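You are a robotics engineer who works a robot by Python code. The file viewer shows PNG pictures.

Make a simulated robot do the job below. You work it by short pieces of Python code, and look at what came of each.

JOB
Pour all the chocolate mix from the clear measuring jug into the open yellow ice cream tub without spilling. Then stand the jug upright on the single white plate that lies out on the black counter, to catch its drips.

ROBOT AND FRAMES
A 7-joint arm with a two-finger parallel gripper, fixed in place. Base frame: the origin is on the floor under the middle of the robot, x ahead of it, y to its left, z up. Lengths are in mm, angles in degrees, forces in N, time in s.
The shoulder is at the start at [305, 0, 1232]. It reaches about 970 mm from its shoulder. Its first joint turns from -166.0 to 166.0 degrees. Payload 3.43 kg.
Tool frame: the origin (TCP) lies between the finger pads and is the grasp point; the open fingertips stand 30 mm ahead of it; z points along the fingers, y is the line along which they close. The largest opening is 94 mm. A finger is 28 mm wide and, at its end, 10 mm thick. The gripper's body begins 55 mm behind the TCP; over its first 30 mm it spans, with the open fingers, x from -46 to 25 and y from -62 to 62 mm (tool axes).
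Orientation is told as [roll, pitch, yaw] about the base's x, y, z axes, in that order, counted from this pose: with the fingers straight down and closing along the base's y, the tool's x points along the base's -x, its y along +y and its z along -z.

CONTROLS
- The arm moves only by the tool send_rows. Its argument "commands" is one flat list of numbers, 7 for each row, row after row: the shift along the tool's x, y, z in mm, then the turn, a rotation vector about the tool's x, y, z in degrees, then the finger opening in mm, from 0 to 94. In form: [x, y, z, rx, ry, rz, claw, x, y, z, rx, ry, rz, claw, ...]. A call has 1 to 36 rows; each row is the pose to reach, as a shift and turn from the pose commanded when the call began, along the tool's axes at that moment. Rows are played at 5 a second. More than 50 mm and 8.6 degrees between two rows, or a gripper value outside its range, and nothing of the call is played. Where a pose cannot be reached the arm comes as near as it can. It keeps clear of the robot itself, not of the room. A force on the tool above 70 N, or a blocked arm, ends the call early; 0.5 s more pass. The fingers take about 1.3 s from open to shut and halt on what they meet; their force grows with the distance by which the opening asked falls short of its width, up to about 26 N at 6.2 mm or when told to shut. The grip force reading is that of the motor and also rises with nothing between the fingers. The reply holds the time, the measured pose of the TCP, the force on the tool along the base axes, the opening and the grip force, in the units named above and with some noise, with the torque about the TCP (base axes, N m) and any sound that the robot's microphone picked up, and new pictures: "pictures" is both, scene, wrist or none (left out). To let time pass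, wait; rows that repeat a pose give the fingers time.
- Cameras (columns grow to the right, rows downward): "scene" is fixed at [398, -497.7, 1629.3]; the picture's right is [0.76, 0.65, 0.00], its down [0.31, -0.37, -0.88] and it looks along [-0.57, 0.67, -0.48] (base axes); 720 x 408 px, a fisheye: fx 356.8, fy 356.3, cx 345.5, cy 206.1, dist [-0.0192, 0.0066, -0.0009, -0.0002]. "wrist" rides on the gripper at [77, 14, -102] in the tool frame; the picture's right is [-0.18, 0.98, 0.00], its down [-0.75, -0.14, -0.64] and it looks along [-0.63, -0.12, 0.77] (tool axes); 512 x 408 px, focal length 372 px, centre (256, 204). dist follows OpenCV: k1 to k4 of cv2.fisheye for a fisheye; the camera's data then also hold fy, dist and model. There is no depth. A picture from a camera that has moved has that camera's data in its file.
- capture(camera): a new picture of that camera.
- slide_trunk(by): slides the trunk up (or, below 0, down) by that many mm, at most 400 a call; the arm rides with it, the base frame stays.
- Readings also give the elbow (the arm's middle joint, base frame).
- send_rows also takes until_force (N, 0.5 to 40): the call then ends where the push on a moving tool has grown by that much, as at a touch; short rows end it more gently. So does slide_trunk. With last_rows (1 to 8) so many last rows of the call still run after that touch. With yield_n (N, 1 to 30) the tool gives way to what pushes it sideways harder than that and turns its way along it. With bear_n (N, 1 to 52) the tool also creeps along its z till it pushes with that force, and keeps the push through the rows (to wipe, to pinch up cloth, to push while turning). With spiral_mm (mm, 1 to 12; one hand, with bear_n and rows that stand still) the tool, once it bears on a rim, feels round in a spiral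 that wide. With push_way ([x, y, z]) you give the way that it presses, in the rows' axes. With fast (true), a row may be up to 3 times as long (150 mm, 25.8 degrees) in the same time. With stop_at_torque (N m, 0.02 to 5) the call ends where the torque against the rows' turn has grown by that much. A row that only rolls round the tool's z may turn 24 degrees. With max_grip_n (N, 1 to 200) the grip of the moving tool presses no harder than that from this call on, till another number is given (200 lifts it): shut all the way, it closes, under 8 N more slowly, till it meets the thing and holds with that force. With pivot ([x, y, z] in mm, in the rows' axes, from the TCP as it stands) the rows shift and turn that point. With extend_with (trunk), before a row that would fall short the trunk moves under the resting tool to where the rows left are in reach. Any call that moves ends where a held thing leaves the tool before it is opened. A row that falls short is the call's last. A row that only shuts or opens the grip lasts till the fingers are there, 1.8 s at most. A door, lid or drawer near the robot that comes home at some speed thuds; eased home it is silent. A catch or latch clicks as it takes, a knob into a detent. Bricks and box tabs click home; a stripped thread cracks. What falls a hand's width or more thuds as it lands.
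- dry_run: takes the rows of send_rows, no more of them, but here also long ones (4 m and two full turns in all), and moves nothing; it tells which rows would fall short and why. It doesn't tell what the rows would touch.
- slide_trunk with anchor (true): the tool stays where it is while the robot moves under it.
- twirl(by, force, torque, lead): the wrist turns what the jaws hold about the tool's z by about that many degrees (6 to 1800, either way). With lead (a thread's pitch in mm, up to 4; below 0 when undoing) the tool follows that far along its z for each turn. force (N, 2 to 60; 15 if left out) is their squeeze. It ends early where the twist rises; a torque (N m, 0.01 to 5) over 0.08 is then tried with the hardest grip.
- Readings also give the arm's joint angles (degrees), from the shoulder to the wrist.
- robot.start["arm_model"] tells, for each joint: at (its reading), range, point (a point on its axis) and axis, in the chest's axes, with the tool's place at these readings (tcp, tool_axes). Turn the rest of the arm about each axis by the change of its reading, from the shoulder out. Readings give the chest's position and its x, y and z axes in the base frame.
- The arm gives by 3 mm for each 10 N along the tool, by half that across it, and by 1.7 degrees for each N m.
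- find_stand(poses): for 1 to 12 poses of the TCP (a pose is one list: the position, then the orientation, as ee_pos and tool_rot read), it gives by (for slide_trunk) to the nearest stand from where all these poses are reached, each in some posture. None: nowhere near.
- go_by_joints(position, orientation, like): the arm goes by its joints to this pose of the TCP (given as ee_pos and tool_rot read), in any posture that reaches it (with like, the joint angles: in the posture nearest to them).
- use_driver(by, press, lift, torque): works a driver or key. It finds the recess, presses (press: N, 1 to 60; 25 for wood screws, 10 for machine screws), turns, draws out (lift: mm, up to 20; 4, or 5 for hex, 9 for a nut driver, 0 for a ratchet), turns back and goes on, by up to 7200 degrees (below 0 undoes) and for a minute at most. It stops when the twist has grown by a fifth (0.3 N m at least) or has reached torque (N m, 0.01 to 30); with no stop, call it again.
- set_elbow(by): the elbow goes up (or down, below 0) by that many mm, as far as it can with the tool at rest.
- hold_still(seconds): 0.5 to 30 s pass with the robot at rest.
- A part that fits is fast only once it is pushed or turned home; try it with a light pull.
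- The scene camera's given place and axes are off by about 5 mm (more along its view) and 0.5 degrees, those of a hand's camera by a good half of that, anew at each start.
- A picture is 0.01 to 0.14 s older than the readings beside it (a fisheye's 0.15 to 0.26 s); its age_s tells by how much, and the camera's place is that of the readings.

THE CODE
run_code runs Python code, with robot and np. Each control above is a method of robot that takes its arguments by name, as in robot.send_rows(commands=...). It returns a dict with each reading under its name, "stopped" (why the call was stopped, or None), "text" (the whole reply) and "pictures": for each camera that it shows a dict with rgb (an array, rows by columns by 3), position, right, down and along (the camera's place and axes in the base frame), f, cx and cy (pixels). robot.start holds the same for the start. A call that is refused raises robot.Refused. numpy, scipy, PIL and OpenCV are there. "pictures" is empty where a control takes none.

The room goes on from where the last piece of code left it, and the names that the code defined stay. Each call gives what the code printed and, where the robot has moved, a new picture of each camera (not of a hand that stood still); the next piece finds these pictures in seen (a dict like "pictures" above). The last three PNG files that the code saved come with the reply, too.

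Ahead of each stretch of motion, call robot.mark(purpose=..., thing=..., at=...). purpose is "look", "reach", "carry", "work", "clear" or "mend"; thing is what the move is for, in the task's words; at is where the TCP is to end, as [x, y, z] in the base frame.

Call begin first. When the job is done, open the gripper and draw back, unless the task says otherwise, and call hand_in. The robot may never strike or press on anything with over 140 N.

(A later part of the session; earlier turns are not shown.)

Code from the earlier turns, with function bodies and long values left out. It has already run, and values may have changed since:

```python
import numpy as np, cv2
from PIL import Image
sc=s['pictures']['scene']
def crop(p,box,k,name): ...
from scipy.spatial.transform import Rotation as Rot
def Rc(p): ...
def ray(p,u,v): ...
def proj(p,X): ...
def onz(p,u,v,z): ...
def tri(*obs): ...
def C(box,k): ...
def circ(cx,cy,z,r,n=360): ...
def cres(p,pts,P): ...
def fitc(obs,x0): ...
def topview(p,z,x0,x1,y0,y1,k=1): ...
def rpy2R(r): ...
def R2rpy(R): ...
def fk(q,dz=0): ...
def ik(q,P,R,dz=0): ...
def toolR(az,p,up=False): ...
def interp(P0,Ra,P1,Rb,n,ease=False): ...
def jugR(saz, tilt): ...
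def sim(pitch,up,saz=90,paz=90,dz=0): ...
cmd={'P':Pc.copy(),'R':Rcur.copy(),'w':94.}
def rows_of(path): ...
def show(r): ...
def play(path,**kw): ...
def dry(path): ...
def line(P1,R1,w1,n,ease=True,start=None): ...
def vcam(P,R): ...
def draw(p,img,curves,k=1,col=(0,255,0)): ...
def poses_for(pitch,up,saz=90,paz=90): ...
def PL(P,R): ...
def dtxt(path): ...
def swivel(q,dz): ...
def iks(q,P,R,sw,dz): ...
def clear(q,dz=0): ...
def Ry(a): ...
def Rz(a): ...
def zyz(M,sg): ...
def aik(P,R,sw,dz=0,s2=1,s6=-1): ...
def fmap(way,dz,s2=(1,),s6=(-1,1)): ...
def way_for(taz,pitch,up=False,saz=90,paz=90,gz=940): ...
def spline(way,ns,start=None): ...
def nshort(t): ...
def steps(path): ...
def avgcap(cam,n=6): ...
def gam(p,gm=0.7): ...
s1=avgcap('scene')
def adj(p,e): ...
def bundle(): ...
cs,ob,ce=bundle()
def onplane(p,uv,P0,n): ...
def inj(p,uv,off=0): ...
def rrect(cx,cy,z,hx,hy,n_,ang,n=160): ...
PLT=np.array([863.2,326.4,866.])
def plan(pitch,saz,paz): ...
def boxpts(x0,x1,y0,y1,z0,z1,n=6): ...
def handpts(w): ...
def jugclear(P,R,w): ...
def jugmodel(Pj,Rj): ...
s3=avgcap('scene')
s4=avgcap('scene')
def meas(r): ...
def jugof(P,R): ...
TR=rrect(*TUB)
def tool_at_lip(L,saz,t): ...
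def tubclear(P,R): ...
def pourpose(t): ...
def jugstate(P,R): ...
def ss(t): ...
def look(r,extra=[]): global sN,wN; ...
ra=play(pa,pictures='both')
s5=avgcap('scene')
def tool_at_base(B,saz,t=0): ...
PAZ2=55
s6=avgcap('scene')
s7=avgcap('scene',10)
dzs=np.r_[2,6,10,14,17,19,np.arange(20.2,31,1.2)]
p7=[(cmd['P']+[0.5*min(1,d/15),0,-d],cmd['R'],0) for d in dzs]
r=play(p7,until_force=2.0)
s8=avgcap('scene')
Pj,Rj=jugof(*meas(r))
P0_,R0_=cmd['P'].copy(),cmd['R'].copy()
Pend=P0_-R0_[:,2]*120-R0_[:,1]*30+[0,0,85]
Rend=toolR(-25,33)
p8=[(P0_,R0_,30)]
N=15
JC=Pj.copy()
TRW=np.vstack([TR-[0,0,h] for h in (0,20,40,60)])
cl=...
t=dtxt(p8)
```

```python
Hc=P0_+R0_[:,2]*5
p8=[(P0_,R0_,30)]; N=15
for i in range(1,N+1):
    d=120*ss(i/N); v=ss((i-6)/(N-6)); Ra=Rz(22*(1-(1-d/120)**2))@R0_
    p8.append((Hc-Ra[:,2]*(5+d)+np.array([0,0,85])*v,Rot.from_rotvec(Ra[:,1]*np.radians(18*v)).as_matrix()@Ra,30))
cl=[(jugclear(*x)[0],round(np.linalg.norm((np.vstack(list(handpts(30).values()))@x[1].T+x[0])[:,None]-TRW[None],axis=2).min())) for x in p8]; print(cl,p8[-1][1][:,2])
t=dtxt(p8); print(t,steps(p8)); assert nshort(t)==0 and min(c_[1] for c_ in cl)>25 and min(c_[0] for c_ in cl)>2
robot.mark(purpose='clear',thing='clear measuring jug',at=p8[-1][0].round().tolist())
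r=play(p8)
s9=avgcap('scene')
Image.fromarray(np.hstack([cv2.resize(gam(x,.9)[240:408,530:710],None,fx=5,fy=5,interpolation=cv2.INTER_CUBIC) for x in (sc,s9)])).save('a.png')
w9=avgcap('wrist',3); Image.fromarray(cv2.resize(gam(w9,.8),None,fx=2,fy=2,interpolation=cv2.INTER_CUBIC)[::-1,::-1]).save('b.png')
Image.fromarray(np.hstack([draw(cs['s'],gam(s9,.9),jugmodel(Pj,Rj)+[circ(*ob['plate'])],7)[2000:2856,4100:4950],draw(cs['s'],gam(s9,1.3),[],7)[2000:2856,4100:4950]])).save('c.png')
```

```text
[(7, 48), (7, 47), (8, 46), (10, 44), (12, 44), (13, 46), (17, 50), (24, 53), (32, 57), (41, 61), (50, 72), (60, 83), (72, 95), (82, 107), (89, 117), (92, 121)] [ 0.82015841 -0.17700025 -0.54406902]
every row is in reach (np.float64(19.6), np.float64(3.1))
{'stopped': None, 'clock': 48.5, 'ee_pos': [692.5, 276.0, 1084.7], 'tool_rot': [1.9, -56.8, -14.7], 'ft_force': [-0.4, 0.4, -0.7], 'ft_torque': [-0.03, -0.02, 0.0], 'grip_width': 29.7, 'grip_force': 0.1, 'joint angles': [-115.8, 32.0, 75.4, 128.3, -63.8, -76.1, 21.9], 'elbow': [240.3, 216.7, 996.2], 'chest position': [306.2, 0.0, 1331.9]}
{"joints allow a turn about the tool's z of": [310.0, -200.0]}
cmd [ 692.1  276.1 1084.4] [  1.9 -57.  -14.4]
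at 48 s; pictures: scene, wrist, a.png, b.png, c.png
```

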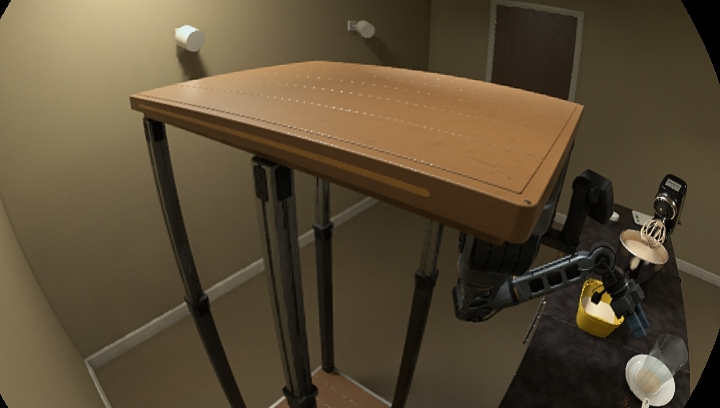

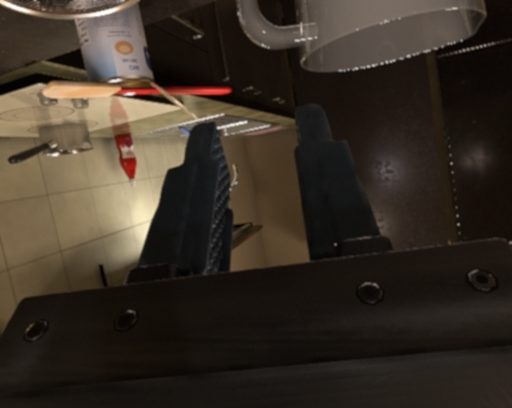

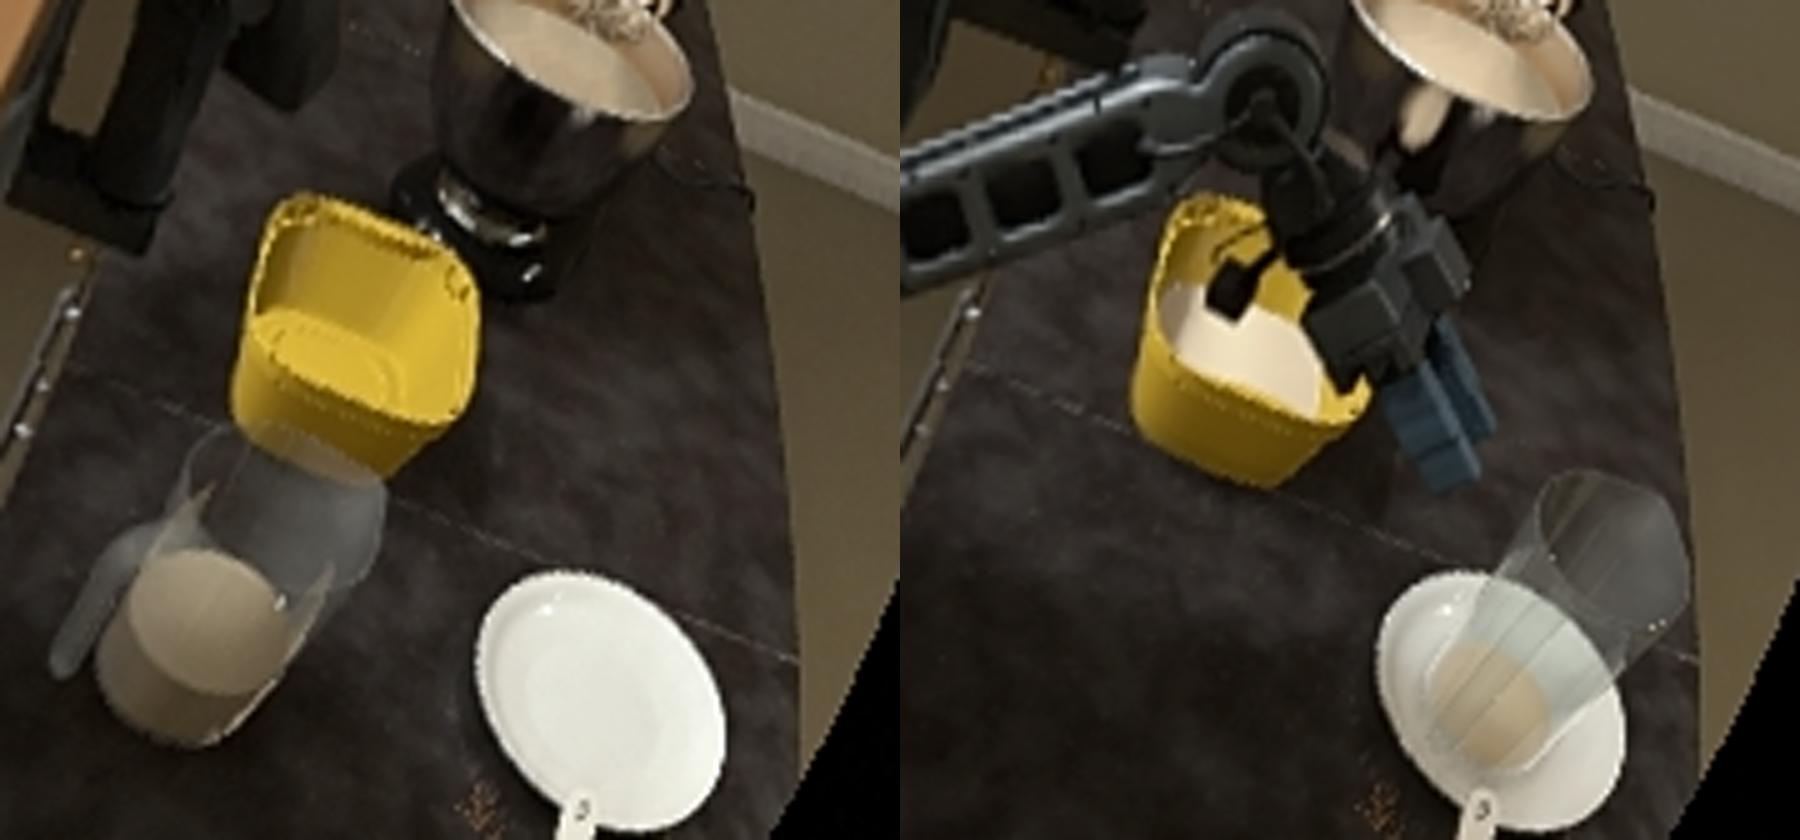

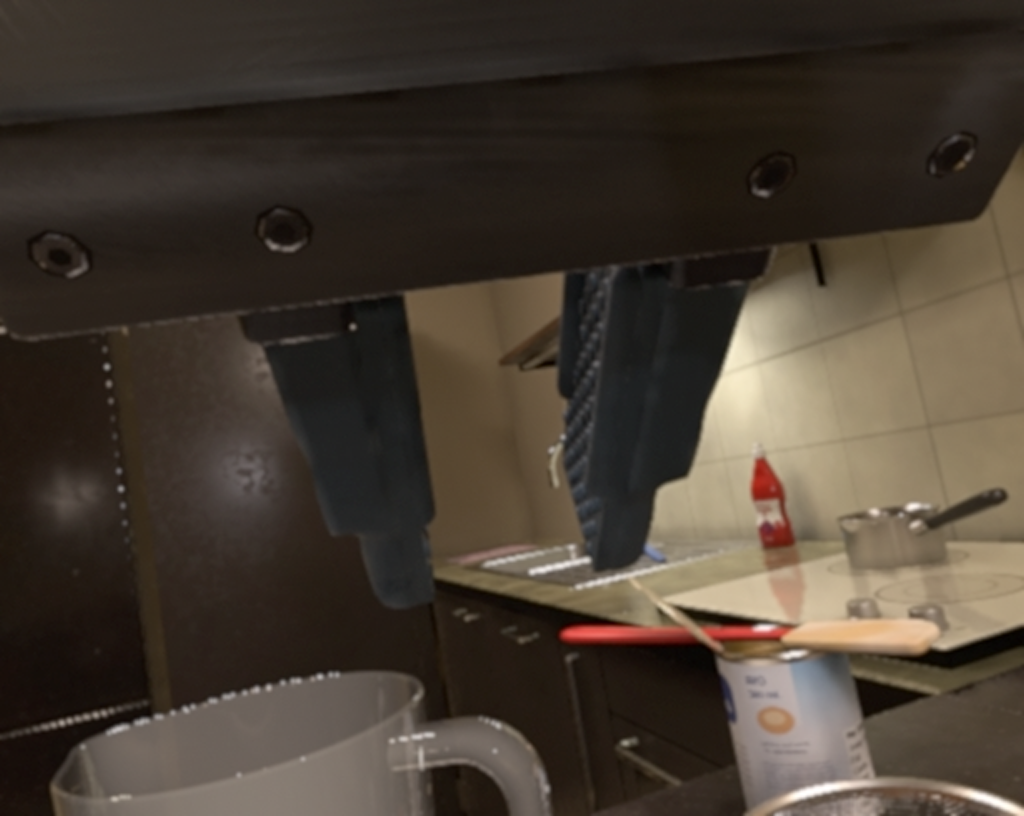

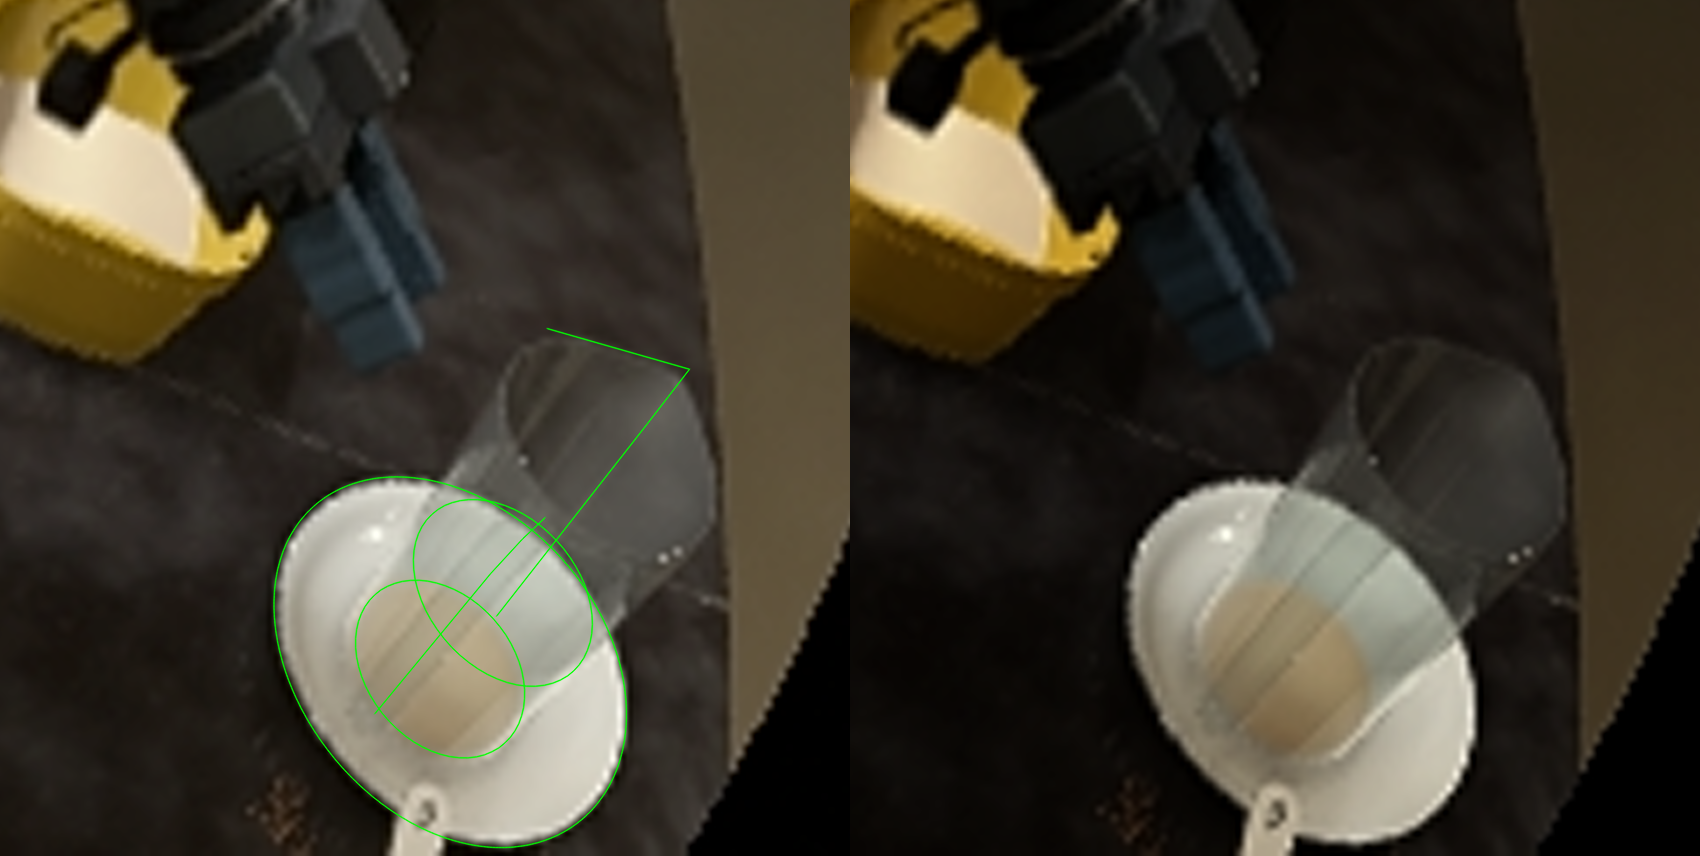

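```python
s10=avgcap('scene',12)
seq=[sc,s1,s3,s4,ra['pictures']['scene'],s5,s6,s10]
ims=[cv2.resize(gam(x,.6)[225:300,610:675],None,fx=6,fy=6,interpolation=cv2.INTER_CUBIC) for x in seq]
Image.fromarray(np.vstack([np.hstack(ims[:4]),np.hstack(ims[4:])])).save('a.png')
Image.fromarray(np.hstack([cv2.resize(gam(x,1.2)[360:402,630:670],None,fx=14,fy=14,interpolation=cv2.INTER_CUBIC) for x in (s7,s8,s10)])).save('b.png')
im=cv2.resize(s10['rgb'][360:402,630:670].astype(np.float32),None,fx=8,fy=8,interpolation=cv2.INTER_CUBIC); d=im[...,0]-im[...,2]
th=(np.percentile(d,92)+np.percentile(d,40))/2
ct=max(cv2.findContours((d>th).astype(np.uint8),cv2.RETR_EXTERNAL,cv2.CHAIN_APPROX_NONE)[0],key=cv2.contourArea)[::8,0]
pts=[C((630,360),8)(*q) for q in ct]
XY=np.array([onz(cs['s'],*q,869)[:2] for q in pts]); c0=XY.mean(0); vd=c0-cs['s']['position'][:2]; vd/=np.linalg.norm(vd)
print('centre',c0.round(1),'extent along view',np.ptp(XY@vd).round(1),'across',np.ptp(XY@[-vd[1],vd[0]]).round(1))
```

```text
centre [859.8 325.2] extent along view 96.5 across 91.4
at 48 s; pictures: a.png, b.png
```

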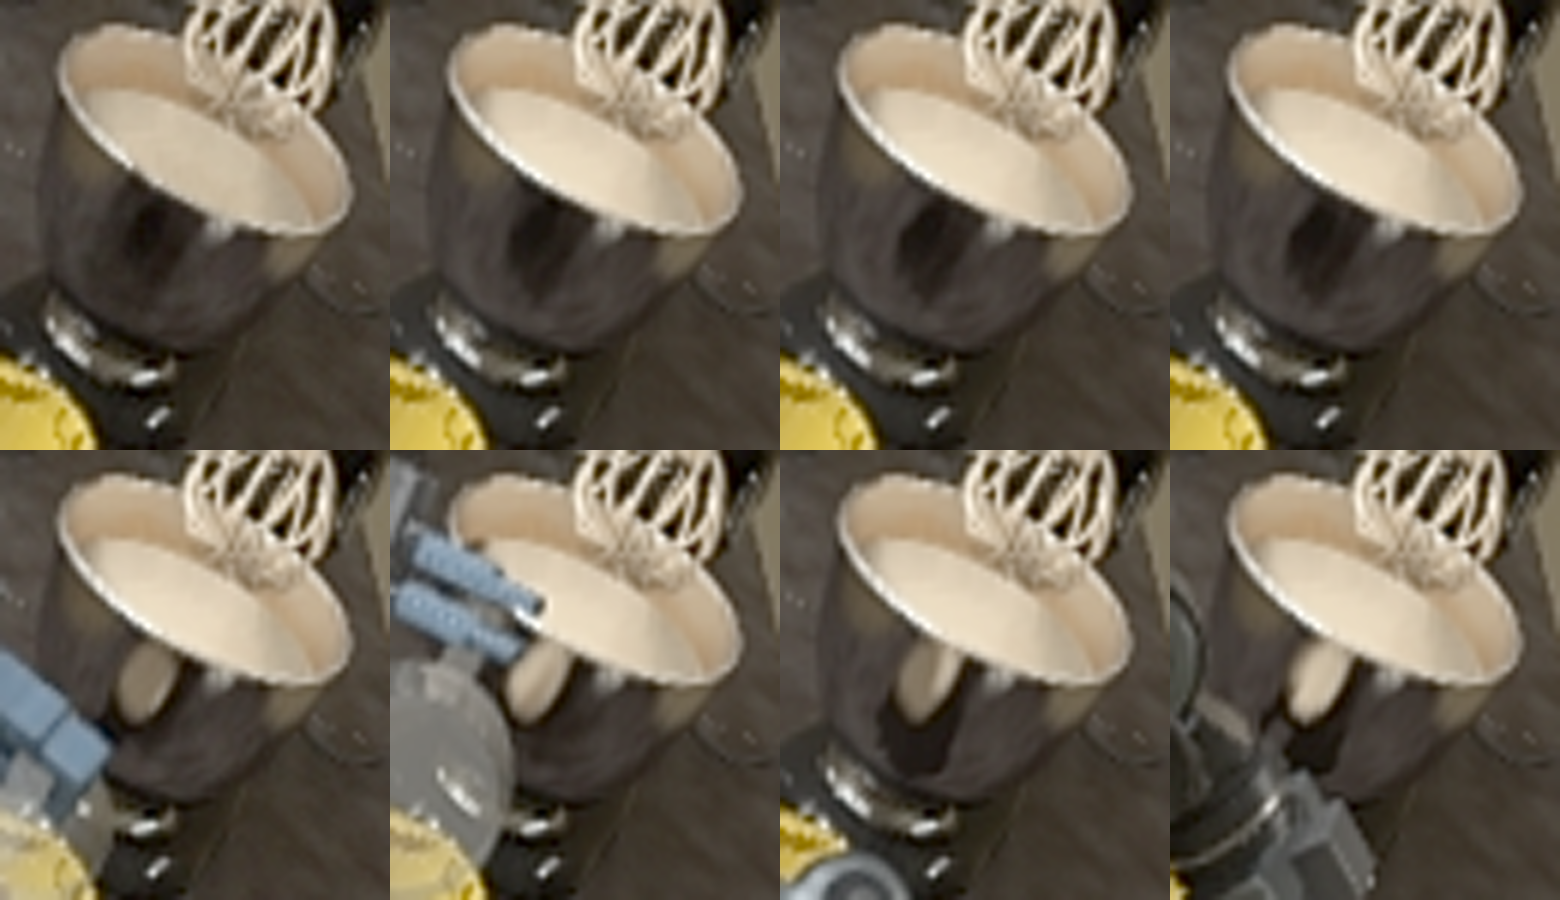

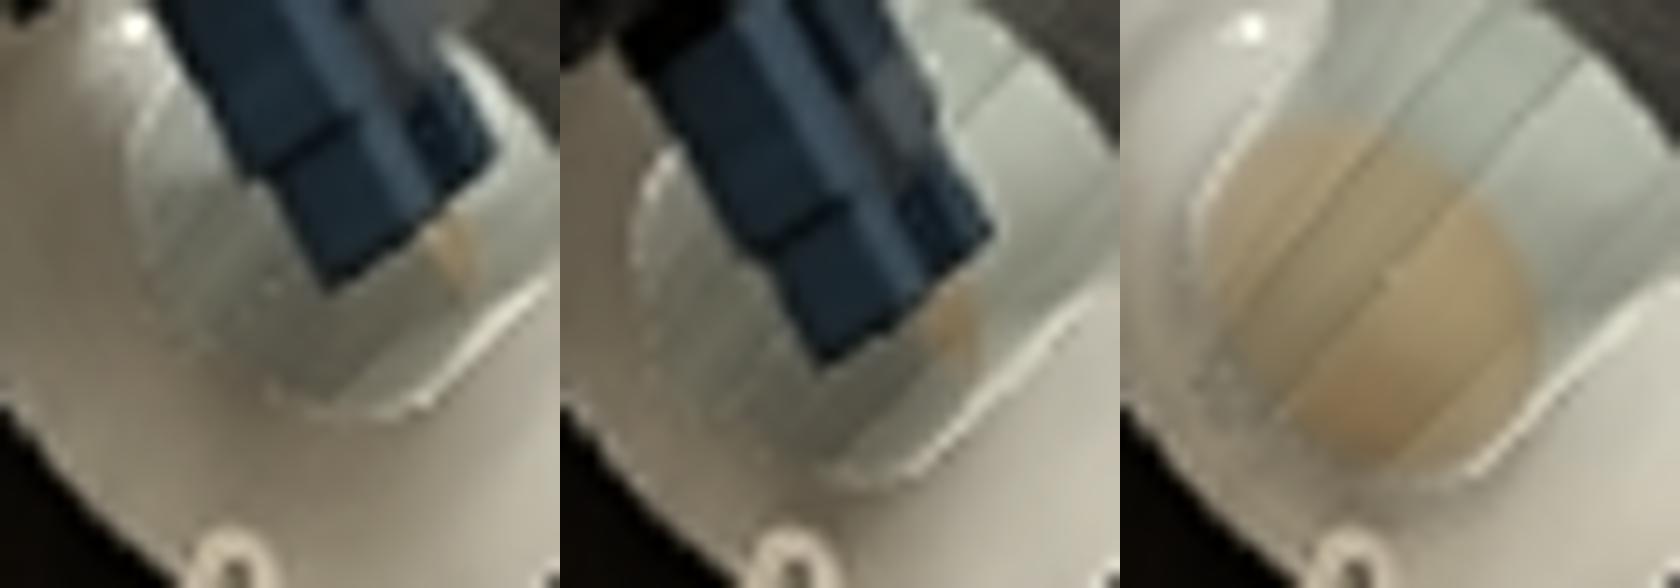

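Request:
hand_in()

```text
Handed in.
```

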